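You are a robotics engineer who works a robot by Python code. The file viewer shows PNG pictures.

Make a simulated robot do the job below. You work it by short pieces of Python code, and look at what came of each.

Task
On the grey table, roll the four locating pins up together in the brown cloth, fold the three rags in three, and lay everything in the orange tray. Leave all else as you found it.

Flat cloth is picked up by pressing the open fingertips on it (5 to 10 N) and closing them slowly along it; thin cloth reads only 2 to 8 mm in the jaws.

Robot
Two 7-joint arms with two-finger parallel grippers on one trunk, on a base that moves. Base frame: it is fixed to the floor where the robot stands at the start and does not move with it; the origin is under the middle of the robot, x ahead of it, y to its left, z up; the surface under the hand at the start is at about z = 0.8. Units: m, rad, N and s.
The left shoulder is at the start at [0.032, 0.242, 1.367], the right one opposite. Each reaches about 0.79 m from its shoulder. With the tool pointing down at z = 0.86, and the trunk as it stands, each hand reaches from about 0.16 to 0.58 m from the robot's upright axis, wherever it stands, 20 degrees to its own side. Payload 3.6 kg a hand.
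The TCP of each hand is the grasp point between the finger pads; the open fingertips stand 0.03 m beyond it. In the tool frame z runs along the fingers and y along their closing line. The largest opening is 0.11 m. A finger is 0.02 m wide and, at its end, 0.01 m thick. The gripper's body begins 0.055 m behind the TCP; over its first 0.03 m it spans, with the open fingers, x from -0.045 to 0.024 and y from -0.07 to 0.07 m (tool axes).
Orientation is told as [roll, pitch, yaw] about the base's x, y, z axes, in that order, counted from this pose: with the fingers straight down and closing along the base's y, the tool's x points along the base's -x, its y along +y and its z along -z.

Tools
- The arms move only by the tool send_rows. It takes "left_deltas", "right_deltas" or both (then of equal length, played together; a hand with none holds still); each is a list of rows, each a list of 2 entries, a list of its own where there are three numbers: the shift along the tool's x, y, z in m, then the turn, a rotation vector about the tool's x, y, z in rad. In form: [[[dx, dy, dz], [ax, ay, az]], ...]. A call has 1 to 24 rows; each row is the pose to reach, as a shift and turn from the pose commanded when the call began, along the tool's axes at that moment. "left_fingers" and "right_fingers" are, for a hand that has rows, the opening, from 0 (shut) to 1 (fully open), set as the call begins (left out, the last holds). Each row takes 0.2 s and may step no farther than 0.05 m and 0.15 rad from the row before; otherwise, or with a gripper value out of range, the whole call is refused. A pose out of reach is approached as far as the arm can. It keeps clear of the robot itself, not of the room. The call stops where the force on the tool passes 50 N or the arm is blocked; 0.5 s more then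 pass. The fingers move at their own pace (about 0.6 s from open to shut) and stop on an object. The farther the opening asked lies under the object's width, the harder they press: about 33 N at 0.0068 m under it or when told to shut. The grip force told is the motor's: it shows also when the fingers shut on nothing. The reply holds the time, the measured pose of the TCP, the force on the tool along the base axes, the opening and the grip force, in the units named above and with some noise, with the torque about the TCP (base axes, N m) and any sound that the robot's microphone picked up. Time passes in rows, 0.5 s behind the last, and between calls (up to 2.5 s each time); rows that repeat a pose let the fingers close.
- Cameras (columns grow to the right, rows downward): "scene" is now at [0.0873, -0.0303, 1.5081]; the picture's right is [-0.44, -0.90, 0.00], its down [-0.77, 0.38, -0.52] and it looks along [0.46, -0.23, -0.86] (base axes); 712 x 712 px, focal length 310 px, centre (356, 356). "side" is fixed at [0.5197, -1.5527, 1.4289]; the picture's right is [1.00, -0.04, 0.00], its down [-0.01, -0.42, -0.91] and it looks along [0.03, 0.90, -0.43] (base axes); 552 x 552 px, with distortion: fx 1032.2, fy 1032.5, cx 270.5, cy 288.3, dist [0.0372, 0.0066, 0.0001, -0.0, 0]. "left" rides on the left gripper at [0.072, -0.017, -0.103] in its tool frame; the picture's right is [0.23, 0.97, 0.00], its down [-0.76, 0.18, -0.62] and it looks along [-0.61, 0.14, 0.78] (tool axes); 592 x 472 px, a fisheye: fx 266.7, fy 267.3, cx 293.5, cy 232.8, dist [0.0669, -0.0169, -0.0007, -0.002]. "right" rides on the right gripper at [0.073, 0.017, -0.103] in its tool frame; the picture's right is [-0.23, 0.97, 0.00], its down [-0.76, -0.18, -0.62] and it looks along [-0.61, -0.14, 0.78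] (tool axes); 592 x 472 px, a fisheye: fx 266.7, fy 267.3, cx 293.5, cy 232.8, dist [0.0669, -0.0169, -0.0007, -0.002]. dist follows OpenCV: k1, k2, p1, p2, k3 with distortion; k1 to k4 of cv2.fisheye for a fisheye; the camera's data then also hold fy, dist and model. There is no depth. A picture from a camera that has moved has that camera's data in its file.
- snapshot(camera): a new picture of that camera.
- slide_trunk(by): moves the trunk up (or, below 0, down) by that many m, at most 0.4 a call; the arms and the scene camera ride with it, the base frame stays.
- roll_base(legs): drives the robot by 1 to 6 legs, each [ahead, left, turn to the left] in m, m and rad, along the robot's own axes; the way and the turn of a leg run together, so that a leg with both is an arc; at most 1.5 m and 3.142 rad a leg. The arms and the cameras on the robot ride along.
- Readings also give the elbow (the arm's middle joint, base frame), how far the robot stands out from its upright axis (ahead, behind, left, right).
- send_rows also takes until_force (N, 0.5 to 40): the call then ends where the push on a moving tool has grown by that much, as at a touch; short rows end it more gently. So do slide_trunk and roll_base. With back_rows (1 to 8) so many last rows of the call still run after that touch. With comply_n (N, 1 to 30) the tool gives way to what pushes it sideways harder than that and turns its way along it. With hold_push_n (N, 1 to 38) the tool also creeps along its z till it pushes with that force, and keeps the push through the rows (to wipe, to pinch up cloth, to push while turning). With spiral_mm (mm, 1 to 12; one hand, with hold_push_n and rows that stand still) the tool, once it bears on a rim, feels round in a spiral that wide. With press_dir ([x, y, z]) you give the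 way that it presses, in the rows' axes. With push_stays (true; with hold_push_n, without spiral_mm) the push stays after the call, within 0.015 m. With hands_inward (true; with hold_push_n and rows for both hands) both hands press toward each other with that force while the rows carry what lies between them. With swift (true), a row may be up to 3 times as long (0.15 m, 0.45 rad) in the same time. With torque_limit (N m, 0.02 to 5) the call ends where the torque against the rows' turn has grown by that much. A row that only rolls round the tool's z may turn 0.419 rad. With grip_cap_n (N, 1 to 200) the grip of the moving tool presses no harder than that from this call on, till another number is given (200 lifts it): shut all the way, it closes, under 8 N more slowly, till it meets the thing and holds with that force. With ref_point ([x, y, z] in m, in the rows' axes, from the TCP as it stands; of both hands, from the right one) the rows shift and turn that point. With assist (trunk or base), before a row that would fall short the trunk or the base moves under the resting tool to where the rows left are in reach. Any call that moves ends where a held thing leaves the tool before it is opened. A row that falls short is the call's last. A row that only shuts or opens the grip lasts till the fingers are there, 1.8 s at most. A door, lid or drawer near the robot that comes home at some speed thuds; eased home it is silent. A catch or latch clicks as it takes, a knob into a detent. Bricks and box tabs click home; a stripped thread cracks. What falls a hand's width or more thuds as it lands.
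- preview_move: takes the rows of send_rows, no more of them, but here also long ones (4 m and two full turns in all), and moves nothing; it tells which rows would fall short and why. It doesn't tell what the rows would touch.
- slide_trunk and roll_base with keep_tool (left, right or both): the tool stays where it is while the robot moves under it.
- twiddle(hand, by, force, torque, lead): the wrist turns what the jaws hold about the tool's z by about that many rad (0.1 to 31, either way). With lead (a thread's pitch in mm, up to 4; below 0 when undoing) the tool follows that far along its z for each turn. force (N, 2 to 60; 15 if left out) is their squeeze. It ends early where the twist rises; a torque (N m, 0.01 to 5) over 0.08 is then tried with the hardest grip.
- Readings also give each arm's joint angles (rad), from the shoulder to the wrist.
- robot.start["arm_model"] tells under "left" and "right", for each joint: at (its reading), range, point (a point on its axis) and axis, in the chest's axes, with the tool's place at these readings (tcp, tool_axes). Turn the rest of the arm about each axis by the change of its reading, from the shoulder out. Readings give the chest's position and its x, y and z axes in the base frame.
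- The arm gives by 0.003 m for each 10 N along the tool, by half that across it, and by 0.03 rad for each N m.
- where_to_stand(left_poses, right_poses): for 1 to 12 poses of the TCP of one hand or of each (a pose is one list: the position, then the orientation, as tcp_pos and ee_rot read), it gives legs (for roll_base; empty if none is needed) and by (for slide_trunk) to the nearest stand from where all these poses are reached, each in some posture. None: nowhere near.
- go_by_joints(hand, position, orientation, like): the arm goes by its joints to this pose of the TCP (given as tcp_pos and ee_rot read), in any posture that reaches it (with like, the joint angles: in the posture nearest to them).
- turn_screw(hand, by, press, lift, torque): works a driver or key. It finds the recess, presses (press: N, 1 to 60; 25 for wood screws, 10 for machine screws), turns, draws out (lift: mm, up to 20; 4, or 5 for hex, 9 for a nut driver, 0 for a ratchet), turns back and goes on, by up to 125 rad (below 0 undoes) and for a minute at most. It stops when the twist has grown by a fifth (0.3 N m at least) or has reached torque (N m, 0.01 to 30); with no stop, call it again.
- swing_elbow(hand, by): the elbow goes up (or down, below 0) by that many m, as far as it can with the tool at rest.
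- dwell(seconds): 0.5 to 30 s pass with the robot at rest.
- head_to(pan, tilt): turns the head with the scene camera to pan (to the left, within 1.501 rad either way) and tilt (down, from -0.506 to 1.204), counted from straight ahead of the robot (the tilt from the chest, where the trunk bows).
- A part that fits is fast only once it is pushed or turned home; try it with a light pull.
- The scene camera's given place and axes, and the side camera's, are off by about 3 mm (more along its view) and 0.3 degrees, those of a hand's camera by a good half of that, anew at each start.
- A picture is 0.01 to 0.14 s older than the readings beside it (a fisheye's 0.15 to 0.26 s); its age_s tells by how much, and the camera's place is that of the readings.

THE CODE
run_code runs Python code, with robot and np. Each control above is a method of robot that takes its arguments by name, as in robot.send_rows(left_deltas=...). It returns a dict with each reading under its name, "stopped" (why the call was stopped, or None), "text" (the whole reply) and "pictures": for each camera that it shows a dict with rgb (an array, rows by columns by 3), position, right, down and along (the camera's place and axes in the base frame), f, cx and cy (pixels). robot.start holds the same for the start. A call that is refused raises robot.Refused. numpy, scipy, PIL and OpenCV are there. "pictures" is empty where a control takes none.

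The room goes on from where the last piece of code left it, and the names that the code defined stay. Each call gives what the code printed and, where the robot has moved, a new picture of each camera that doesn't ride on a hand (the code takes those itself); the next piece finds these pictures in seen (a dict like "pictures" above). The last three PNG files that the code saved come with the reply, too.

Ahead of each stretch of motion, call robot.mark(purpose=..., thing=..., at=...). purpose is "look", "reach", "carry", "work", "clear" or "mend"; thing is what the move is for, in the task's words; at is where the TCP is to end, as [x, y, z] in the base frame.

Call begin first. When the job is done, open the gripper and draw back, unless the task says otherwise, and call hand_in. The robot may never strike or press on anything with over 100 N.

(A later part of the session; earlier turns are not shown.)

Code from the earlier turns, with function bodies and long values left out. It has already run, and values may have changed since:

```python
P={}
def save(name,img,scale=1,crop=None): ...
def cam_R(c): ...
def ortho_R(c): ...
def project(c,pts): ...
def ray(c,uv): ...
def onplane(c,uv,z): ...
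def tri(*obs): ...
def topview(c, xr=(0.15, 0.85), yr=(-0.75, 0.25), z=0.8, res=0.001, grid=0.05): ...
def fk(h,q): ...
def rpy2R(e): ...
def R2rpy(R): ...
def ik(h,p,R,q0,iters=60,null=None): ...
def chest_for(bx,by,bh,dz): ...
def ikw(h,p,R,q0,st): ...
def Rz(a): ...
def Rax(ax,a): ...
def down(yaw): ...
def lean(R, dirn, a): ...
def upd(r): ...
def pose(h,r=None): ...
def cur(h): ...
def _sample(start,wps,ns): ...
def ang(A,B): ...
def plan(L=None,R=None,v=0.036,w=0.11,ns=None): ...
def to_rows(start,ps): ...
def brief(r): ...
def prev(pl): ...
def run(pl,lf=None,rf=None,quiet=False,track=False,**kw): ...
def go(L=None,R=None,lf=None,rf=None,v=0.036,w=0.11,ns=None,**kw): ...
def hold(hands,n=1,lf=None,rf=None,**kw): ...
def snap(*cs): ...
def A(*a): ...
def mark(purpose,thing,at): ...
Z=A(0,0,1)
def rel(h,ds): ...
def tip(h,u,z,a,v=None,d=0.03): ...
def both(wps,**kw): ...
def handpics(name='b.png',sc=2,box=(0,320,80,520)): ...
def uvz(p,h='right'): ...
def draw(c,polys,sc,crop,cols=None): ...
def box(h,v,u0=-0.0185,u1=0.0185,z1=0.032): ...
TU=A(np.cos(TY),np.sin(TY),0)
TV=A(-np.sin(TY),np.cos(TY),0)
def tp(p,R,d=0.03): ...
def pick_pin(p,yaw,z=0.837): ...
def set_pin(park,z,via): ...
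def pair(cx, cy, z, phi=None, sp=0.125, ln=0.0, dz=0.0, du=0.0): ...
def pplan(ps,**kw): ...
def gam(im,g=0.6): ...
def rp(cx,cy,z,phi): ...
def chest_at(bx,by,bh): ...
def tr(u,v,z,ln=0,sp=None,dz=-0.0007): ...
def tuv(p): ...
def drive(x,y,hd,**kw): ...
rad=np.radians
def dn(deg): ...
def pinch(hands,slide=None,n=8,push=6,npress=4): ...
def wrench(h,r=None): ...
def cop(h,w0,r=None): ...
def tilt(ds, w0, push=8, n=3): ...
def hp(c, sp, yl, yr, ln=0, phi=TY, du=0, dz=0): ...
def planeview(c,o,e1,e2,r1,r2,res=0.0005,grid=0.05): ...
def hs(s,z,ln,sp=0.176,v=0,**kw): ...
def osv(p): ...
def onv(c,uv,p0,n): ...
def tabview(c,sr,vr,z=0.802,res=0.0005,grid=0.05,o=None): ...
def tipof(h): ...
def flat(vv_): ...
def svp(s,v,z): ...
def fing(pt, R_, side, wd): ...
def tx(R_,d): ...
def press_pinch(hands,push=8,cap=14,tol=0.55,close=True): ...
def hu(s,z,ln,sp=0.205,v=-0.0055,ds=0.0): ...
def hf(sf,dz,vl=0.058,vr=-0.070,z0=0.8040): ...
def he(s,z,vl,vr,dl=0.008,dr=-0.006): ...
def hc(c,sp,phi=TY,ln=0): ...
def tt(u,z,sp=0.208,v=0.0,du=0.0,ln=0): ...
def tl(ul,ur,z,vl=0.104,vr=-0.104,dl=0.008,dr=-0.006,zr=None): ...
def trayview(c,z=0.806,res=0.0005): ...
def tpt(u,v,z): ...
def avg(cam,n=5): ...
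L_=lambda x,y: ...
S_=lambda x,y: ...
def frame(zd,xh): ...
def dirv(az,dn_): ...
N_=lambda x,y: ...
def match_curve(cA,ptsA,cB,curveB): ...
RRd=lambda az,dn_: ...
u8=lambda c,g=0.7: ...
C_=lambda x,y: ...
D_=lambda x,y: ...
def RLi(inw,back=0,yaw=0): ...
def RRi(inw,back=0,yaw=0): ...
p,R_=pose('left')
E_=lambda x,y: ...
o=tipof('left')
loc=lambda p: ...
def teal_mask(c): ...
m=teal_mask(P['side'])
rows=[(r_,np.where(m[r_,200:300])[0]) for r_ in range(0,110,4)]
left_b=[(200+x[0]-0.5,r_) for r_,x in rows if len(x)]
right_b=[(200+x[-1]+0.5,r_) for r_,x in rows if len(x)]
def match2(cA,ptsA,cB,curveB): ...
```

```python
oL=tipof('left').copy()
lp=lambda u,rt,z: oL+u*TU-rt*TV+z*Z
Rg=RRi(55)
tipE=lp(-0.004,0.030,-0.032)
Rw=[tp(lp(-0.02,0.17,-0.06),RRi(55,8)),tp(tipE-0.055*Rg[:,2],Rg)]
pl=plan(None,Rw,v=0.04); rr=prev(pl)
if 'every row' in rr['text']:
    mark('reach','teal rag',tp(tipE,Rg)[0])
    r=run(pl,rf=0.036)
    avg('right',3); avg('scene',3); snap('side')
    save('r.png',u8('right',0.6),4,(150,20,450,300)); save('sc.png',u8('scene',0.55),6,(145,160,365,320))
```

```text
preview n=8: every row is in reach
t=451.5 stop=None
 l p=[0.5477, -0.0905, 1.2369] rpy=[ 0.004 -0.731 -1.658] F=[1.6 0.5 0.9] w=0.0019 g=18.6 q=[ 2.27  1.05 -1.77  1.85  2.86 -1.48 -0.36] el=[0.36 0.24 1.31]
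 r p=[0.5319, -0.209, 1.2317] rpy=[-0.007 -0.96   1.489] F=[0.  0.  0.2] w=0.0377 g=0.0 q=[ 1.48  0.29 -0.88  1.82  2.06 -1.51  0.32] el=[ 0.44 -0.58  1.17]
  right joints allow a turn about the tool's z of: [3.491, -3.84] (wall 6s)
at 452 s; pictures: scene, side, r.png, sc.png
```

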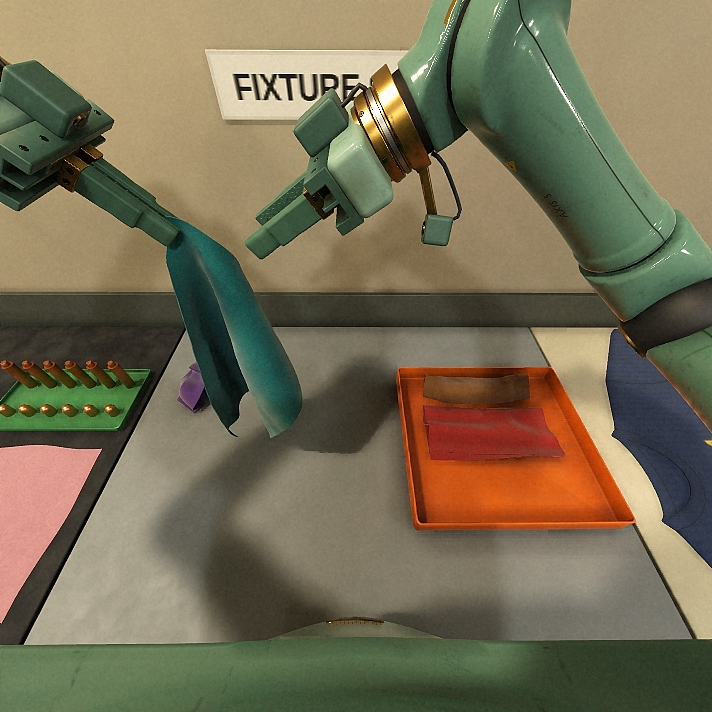

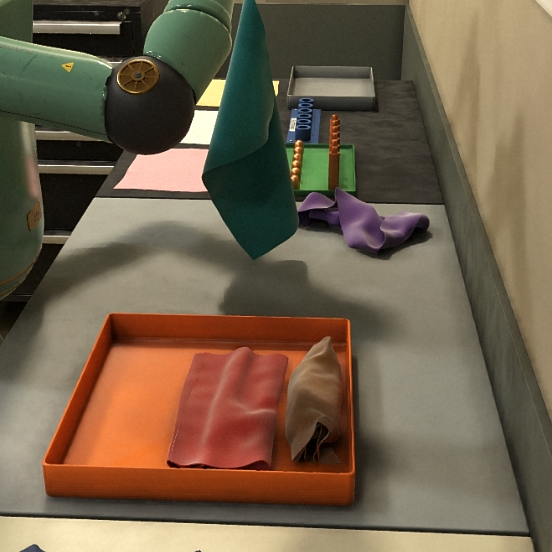

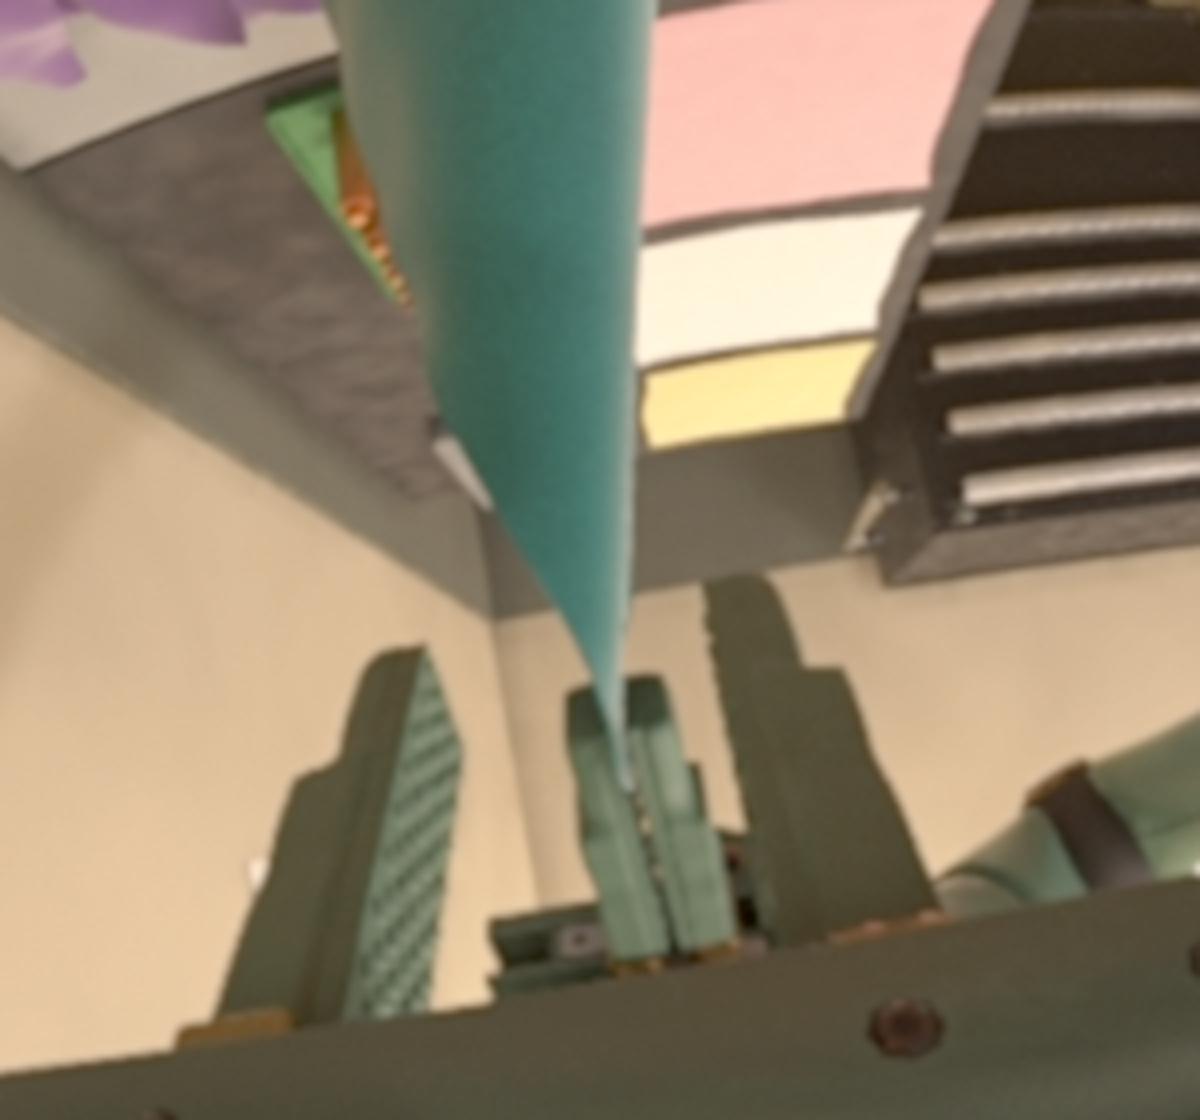

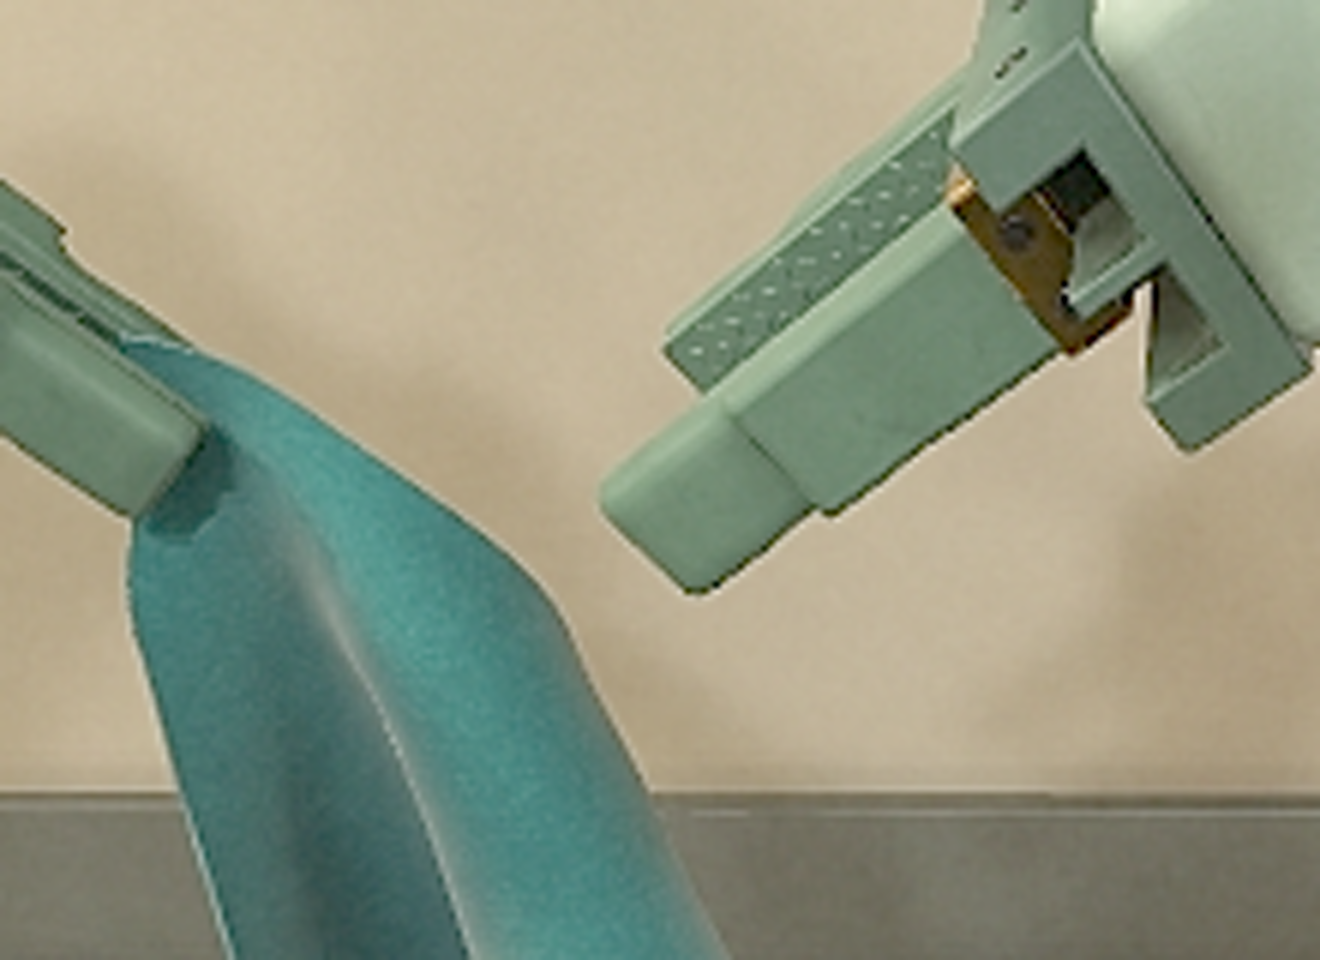

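```python
snap('right','scene')
o=oL
def bounds(c,rows,x0,x1):
    m=teal_mask(c); rs=[(r_,np.where(m[r_,x0:x1])[0]) for r_ in rows]
    return [(x0+x[0]-0.5,r_) for r_,x in rs if len(x)],[(x0+x[-1]+0.5,r_) for r_,x in rs if len(x)]
G_=lambda x,y:(150+x/4-0.375,20+y/4-0.375)
edgeR=[G_(630,790),G_(595,690),G_(560,620),G_(500,520),G_(430,385),G_(410,290),G_(360,140),G_(330,0)]
foldR=[G_(630,700),G_(635,550),G_(640,350),G_(645,150),G_(655,0)]
print('edge'); match2(P['scene'],[E_(320,232),E_(450,295),E_(600,405),E_(750,510),E_(860,595),E_(930,680),E_(1000,820)],P['right'],edgeR)
print('fold'); match2(P['scene'],[E_(480,560),E_(560,700),E_(640,860),E_(720,1060)],P['right'],foldR)
print('left tip seen by right cam',project(P['right'],oL[None]),G_(617,700))
save('r.png',u8('right',0.6),4,(150,20,450,300))
```

```text
edge
[-0.001  0.004  0.02 ] [0.003, 0.003]
[-0.003  0.015  0.018] [0.0005, 0.0005]
[-0.003  0.025  0.007] [0.0001, 0.0001]
[-0.001  0.035 -0.004] [0.0001, 0.0001]
[ 0.002  0.042 -0.015] [0.0, 0.0]
[ 0.006  0.044 -0.028] [0.0001, 0.0001]
[ 0.013  0.044 -0.05 ] [0.0, 0.0]
fold
[-0.007  0.01  -0.006] [0.0, 0.0]
[-0.011  0.014 -0.02 ] [0.0, 0.0]
[-0.014  0.017 -0.036] [0.0001, 0.0001]
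[-0.019  0.019 -0.058] [0.0, 0.0]
left tip seen by right cam [[301.342 197.617]] (303.875, 194.625)
at 453 s; pictures: r.png
```

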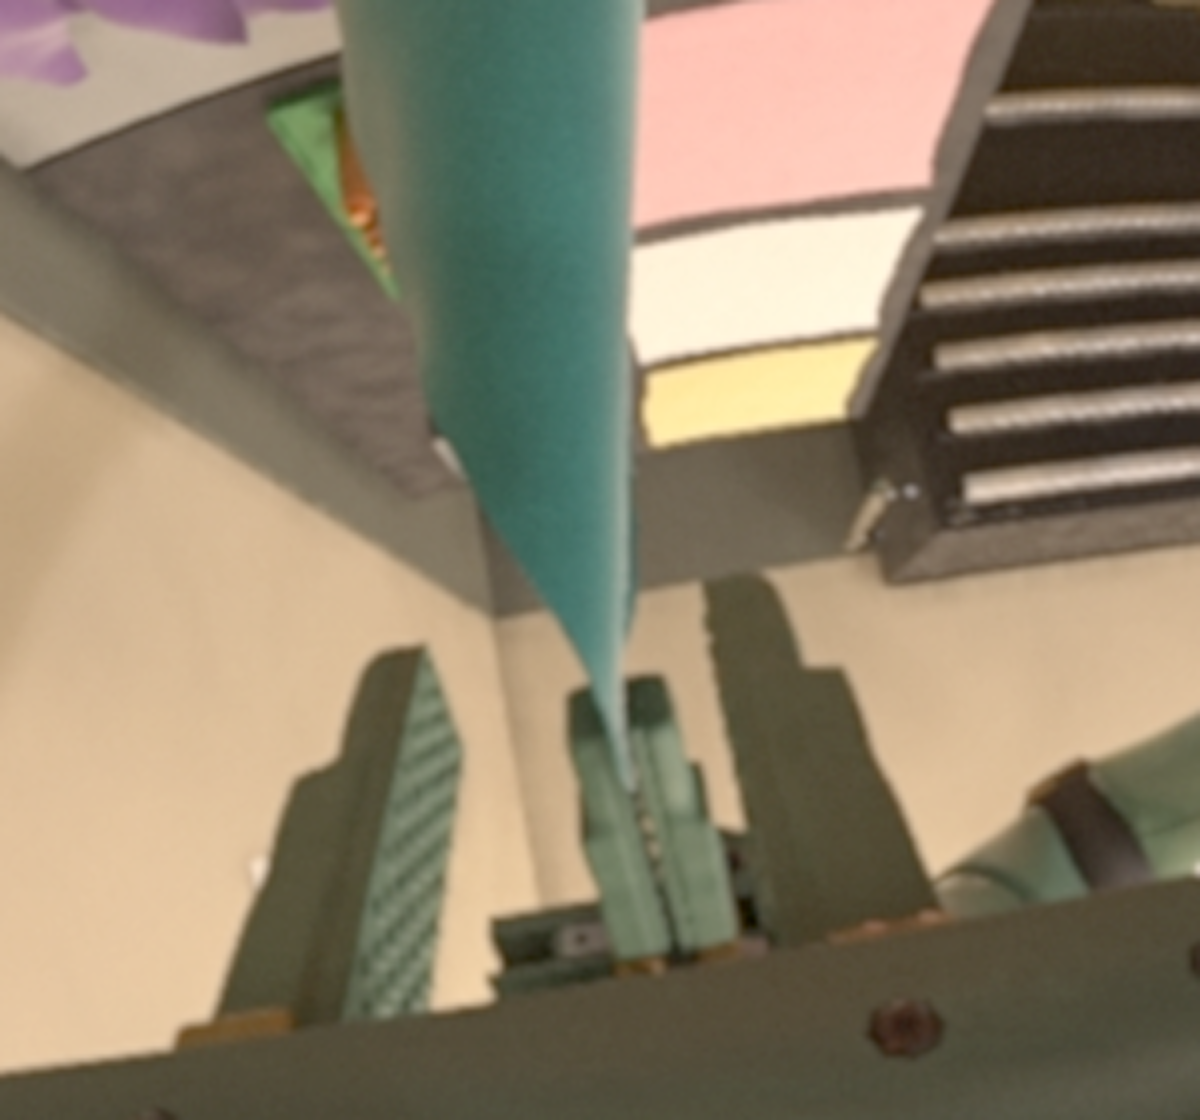

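```python
tipE=lp(-0.002,0.0235,-0.025)
mark('reach','teal rag',tp(tipE,Rg)[0])
r=go(None,[tp(tipE,Rg)],ns=[3])
snap('right','scene')
save('r.png',u8('right',0.6),4,(150,20,450,300)); save('sc.png',u8('scene',0.55),8,(145,170,305,320))
```

```text
t=454.3 stop=None
 l p=[0.5478, -0.0901, 1.2368] rpy=[ 0.004 -0.731 -1.658] F=[1.6 0.6 0.8] w=0.0019 g=18.5 q=[ 2.27  1.05 -1.77  1.85  2.86 -1.48 -0.36] el=[0.36 0.24 1.31]
 r p=[0.539, -0.1578, 1.2079] rpy=[ 0.005 -0.962  1.477] F=[0.  0.  0.3] w=0.0377 g=0.0 q=[ 1.44  0.16 -0.93  1.74  1.92 -1.46  0.31] el=[ 0.44 -0.54  1.16]
  right joints allow a turn about the tool's z of: [3.491, -3.491] (wall 6s)
at 455 s; pictures: scene, side, r.png, sc.png
```

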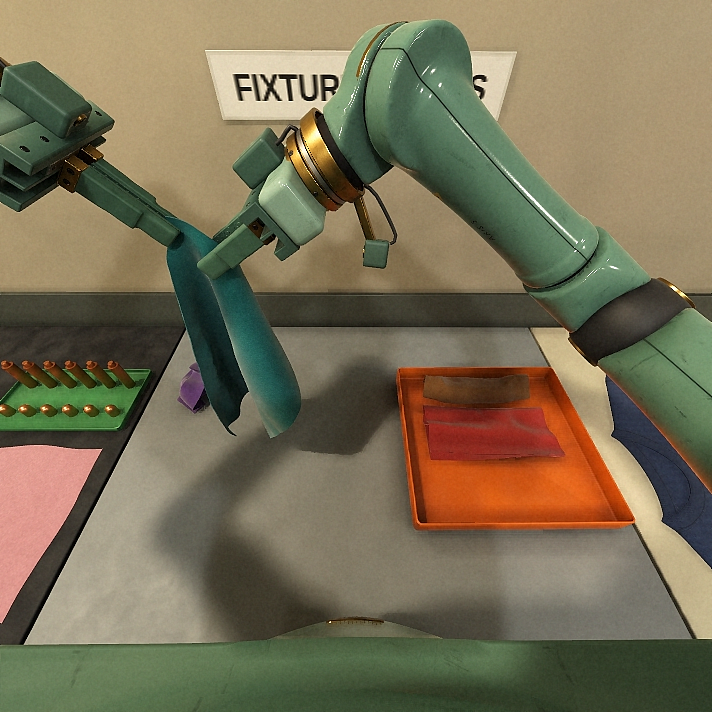

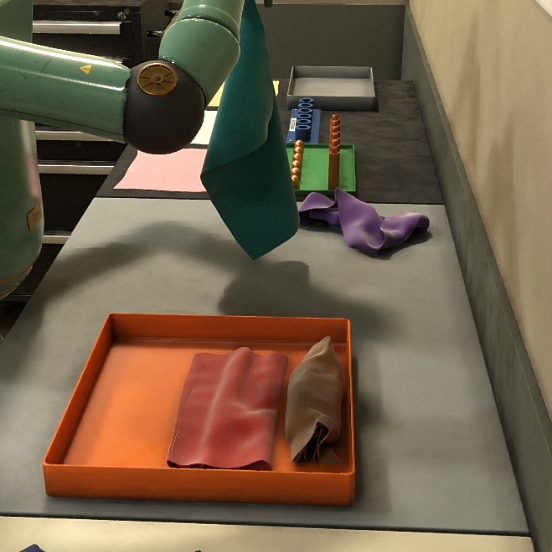

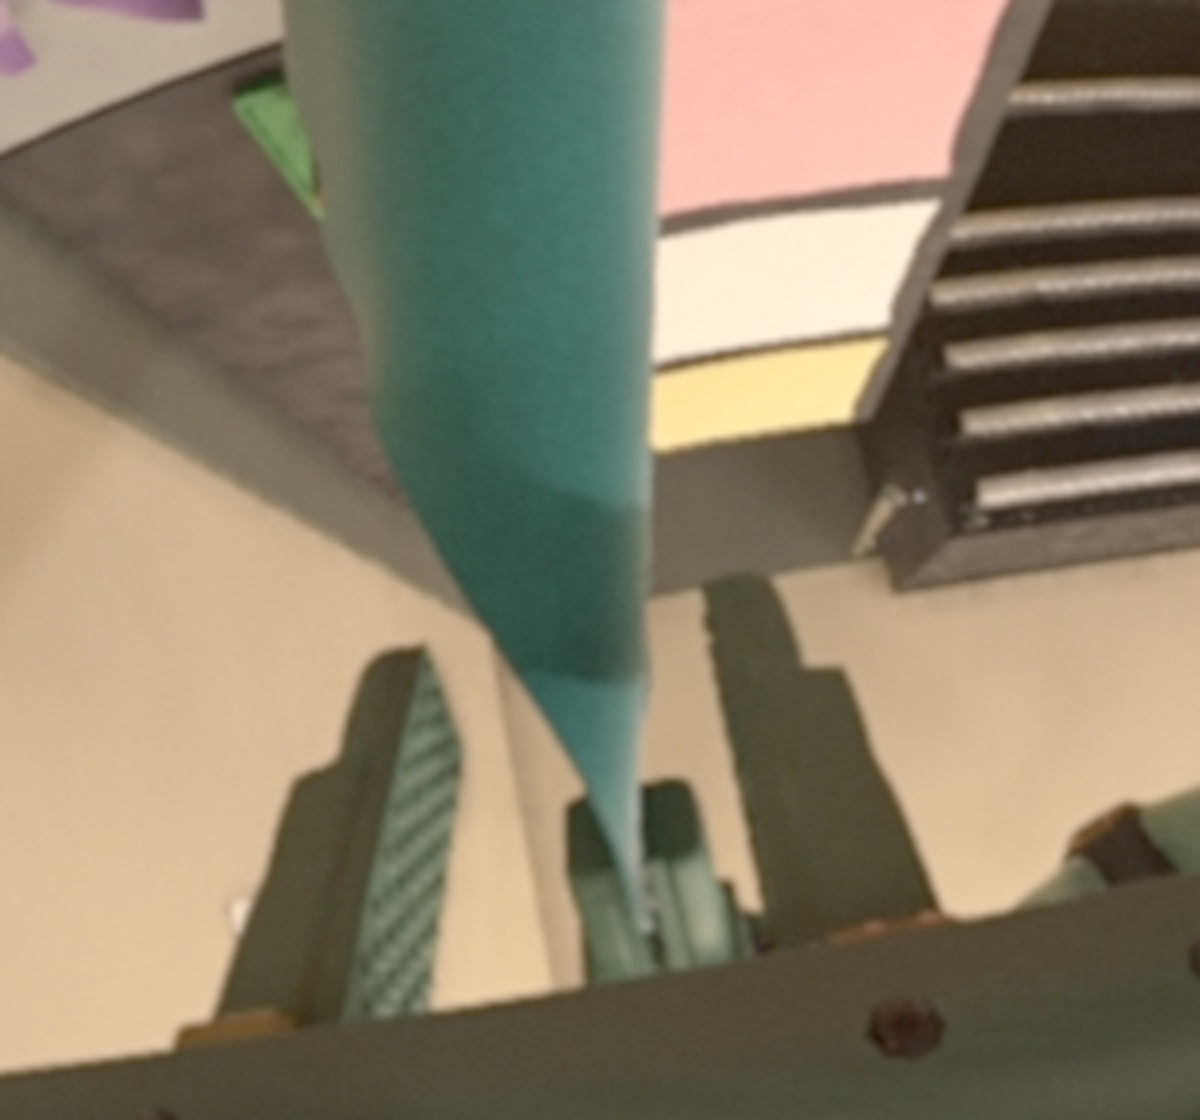

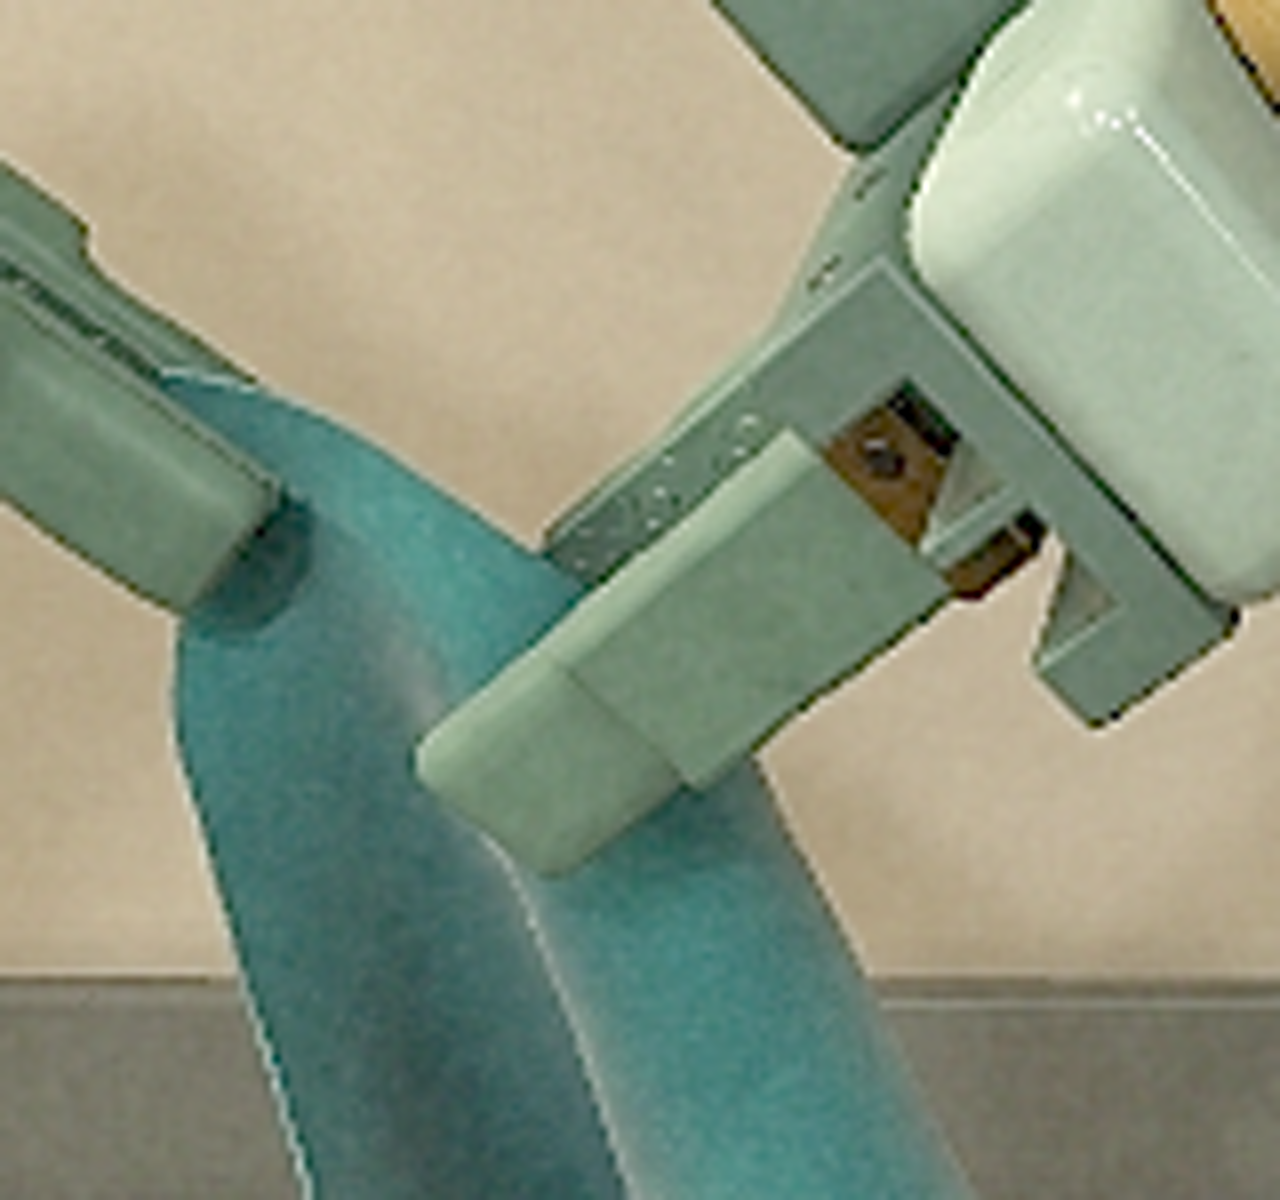

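```python
mark('work','teal rag',tp(tipE,Rg)[0])
r=hold(['right'],1,rf=0,grip_cap_n=2)
snap('right','scene')
save('r.png',u8('right',0.6),4,(150,20,450,300)); save('sc.png',u8('scene',0.55),8,(145,170,305,320))
```

```text
t=457.7 stop=None
 l p=[0.5478, -0.0901, 1.2368] rpy=[ 0.004 -0.731 -1.658] F=[1.6 0.3 0.6] w=0.0019 g=18.9 q=[ 2.27  1.05 -1.77  1.85  2.86 -1.48 -0.36] el=[0.36 0.24 1.31]
 r p=[0.5387, -0.158, 1.2079] rpy=[ 0.003 -0.96   1.48 ] F=[0.1 0.3 0.6] w=0.0023 g=3.5 q=[ 1.44  0.16 -0.93  1.74  1.92 -1.46  0.31] el=[ 0.44 -0.54  1.16]
  right joints allow a turn about the tool's z of: [3.491, -3.491] (wall 11s)
at 458 s; pictures: scene, side, r.png, sc.png
```

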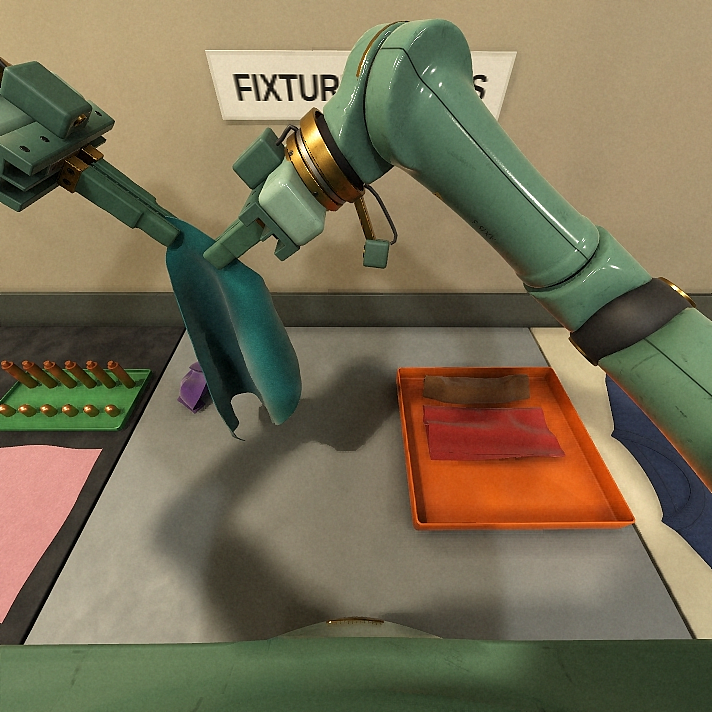

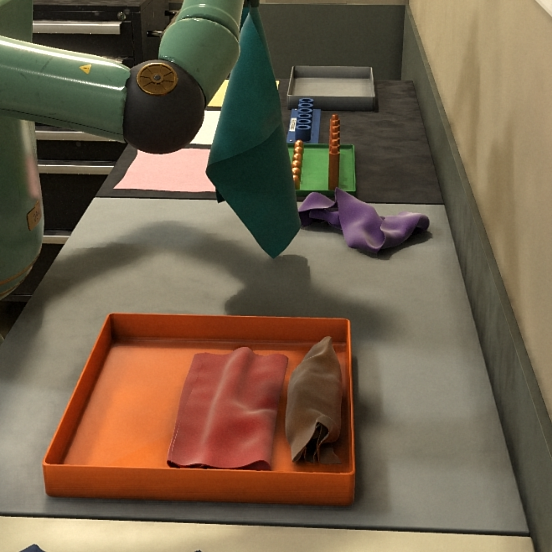

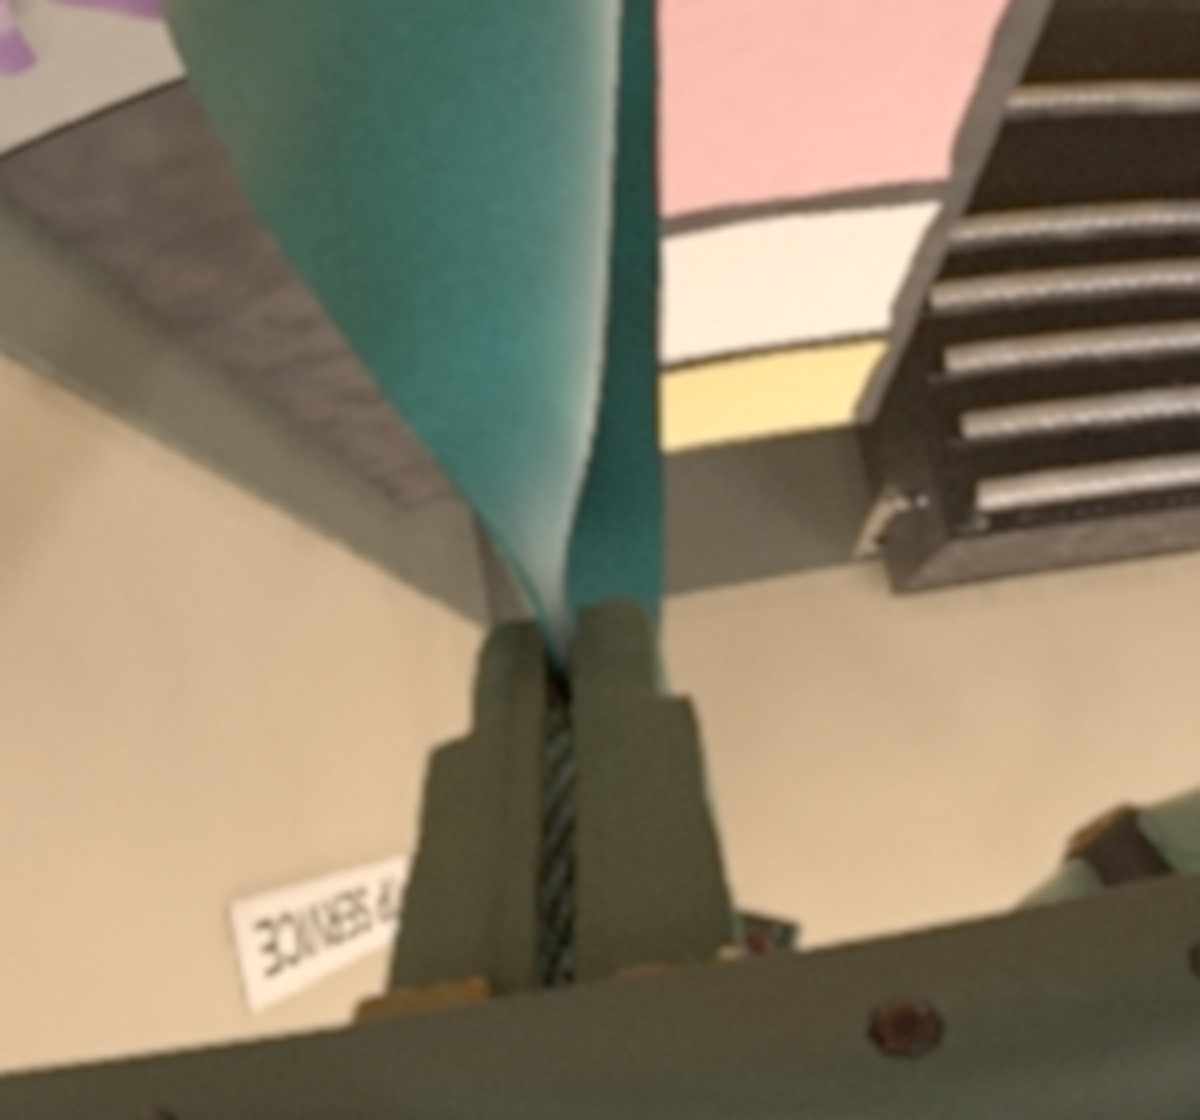

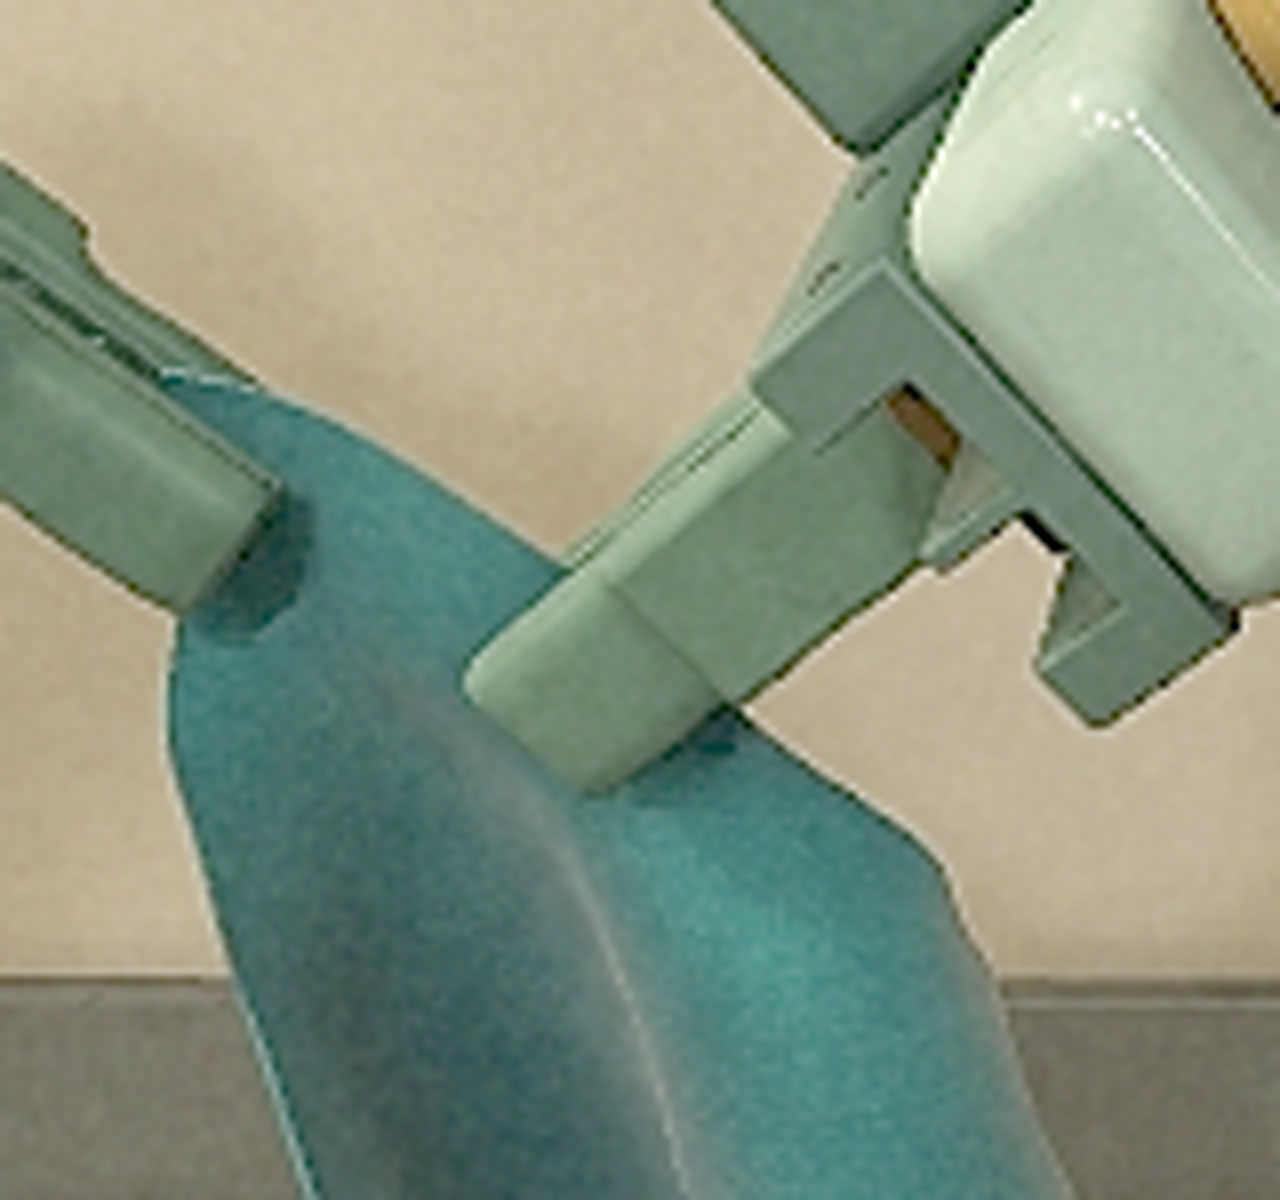

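```python
t2=lp(-0.001,0.0235+0.035*np.cos(rad(47)),-0.025-0.035*np.sin(rad(47)))
mark('work','teal rag',tp(t2,Rg)[0])
r=go(None,[tp(t2,RRi(52))],ns=[6],until_force=9)
snap('right','scene')
save('r.png',u8('right',0.6),4,(150,20,450,300)); save('sc.png',u8('scene',0.55),7,(145,190,325,360))
```

```text
t=459.9 stop=None
 l p=[0.5473, -0.0916, 1.2355] rpy=[ 0.002 -0.728 -1.658] F=[ 1.4 -2.7 -2.5] w=0.0019 g=18.9 q=[ 2.27  1.05 -1.77  1.86  2.85 -1.48 -0.36] el=[0.36 0.24 1.31]
 r p=[0.5379, -0.18, 1.1844] rpy=[ 0.007 -0.915  1.478] F=[0.2 3.1 3.7] w=0.0023 g=2.7 q=[ 1.41  0.22 -0.95  1.78  1.95 -1.49  0.3 ] el=[ 0.44 -0.56  1.15]
  right joints allow a turn about the tool's z of: [3.665, -3.491] (wall 7s)
at 460 s; pictures: scene, side, r.png, sc.png
```

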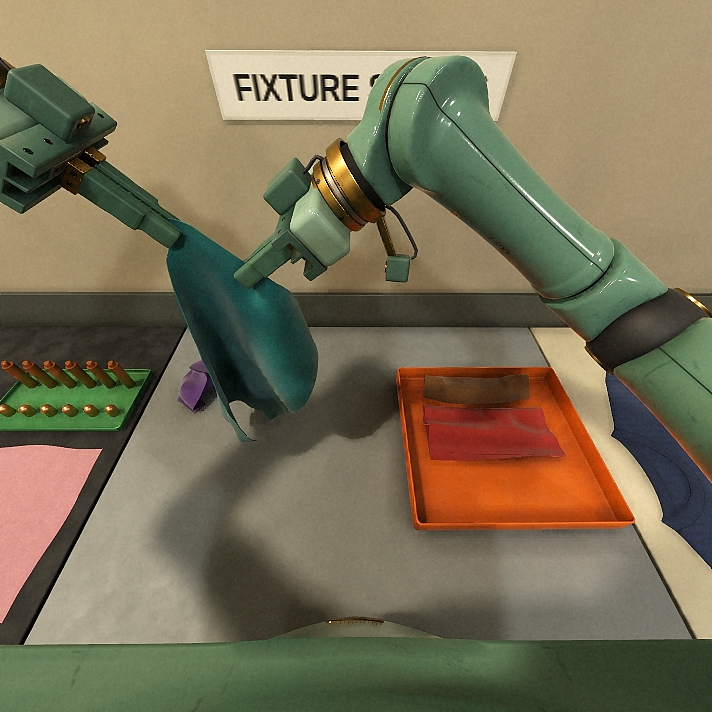

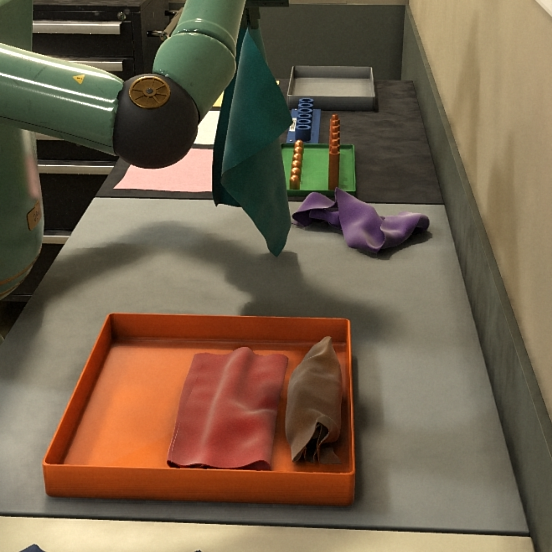

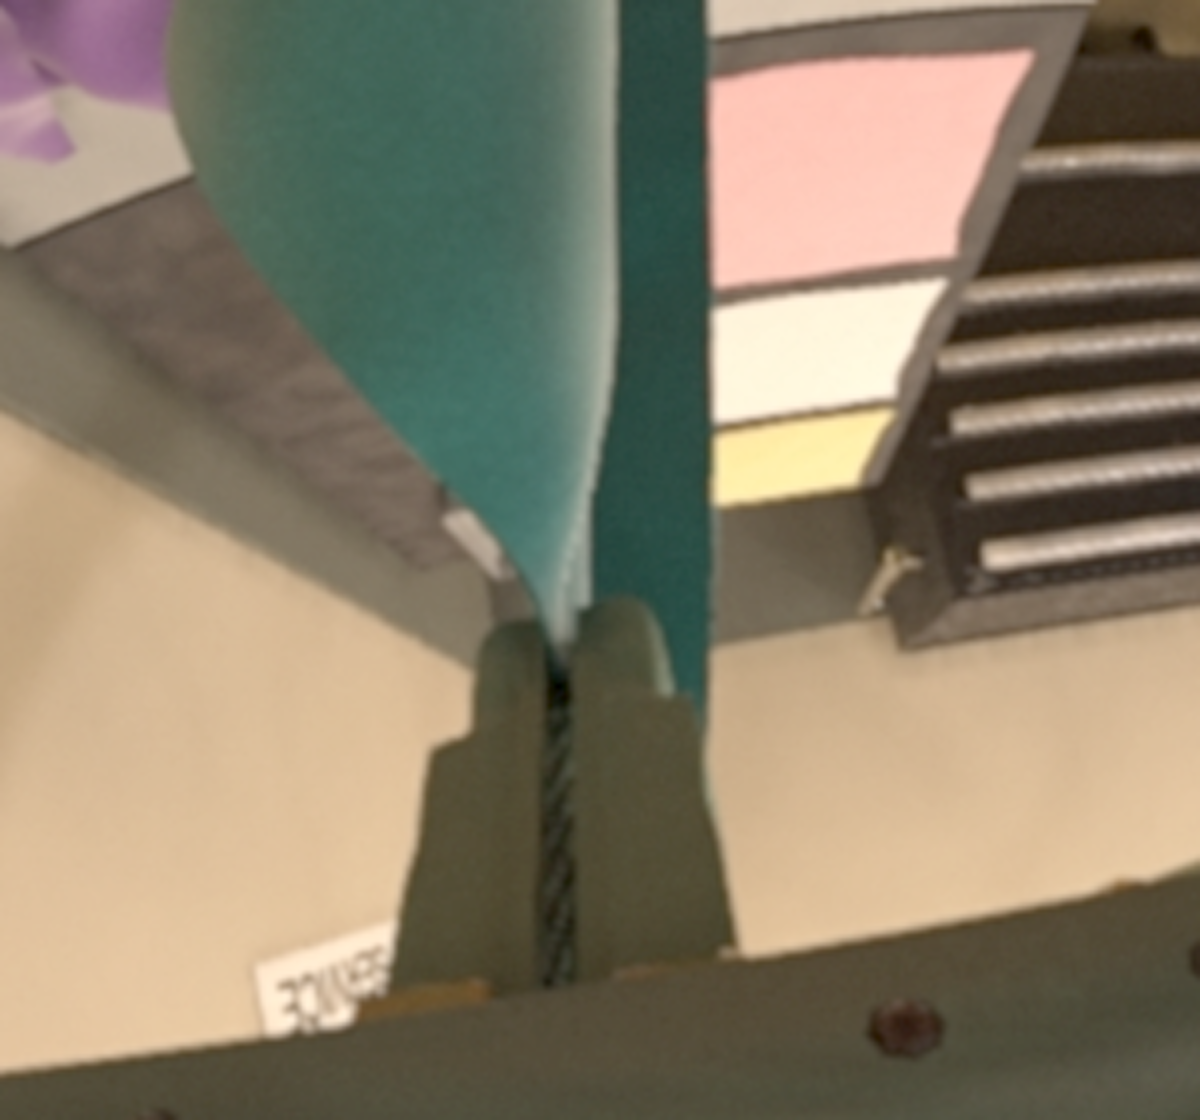

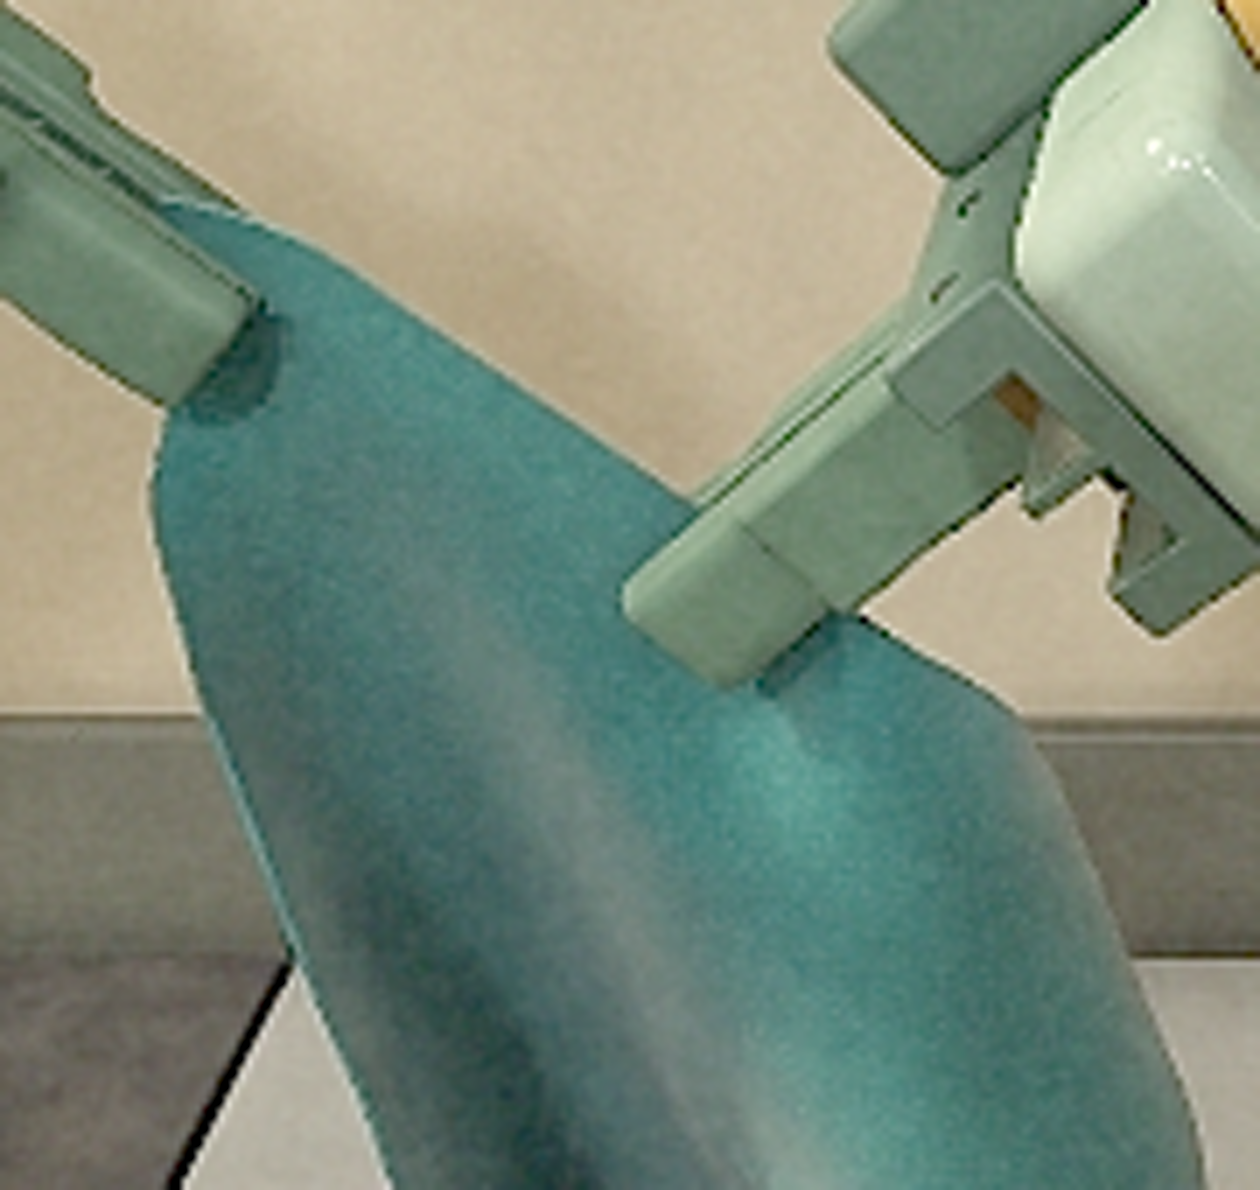

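```python
t3=t2+0.08*(-TV*np.cos(rad(46))-Z*np.sin(rad(46)))
mark('work','teal rag',tp(t3,Rg)[0])
r=go(None,[tp(t3,RRi(50))],ns=[7])
snap('right','scene','side')
save('r.png',u8('right',0.6),4,(150,20,450,300)); save('sc.png',u8('scene',0.55),5,(145,190,425,450))
```

```text
t=462.2 stop=None
 l p=[0.5473, -0.0915, 1.2356] rpy=[ 0.002 -0.728 -1.658] F=[ 1.4 -3.1 -2.8] w=0.0019 g=18.4 q=[ 2.27  1.05 -1.77  1.86  2.85 -1.47 -0.36] el=[0.36 0.24 1.31]
 r p=[0.5327, -0.2357, 1.1266] rpy=[-0.002 -0.873  1.487] F=[0.3 3.5 3.8] w=0.0023 g=1.9 q=[ 1.26  0.39 -0.93  1.92  1.94 -1.5   0.21] el=[ 0.41 -0.61  1.11]
  right joints allow a turn about the tool's z of: [3.84, -3.665] (wall 7s)
at 463 s; pictures: scene, side, r.png, sc.png
```

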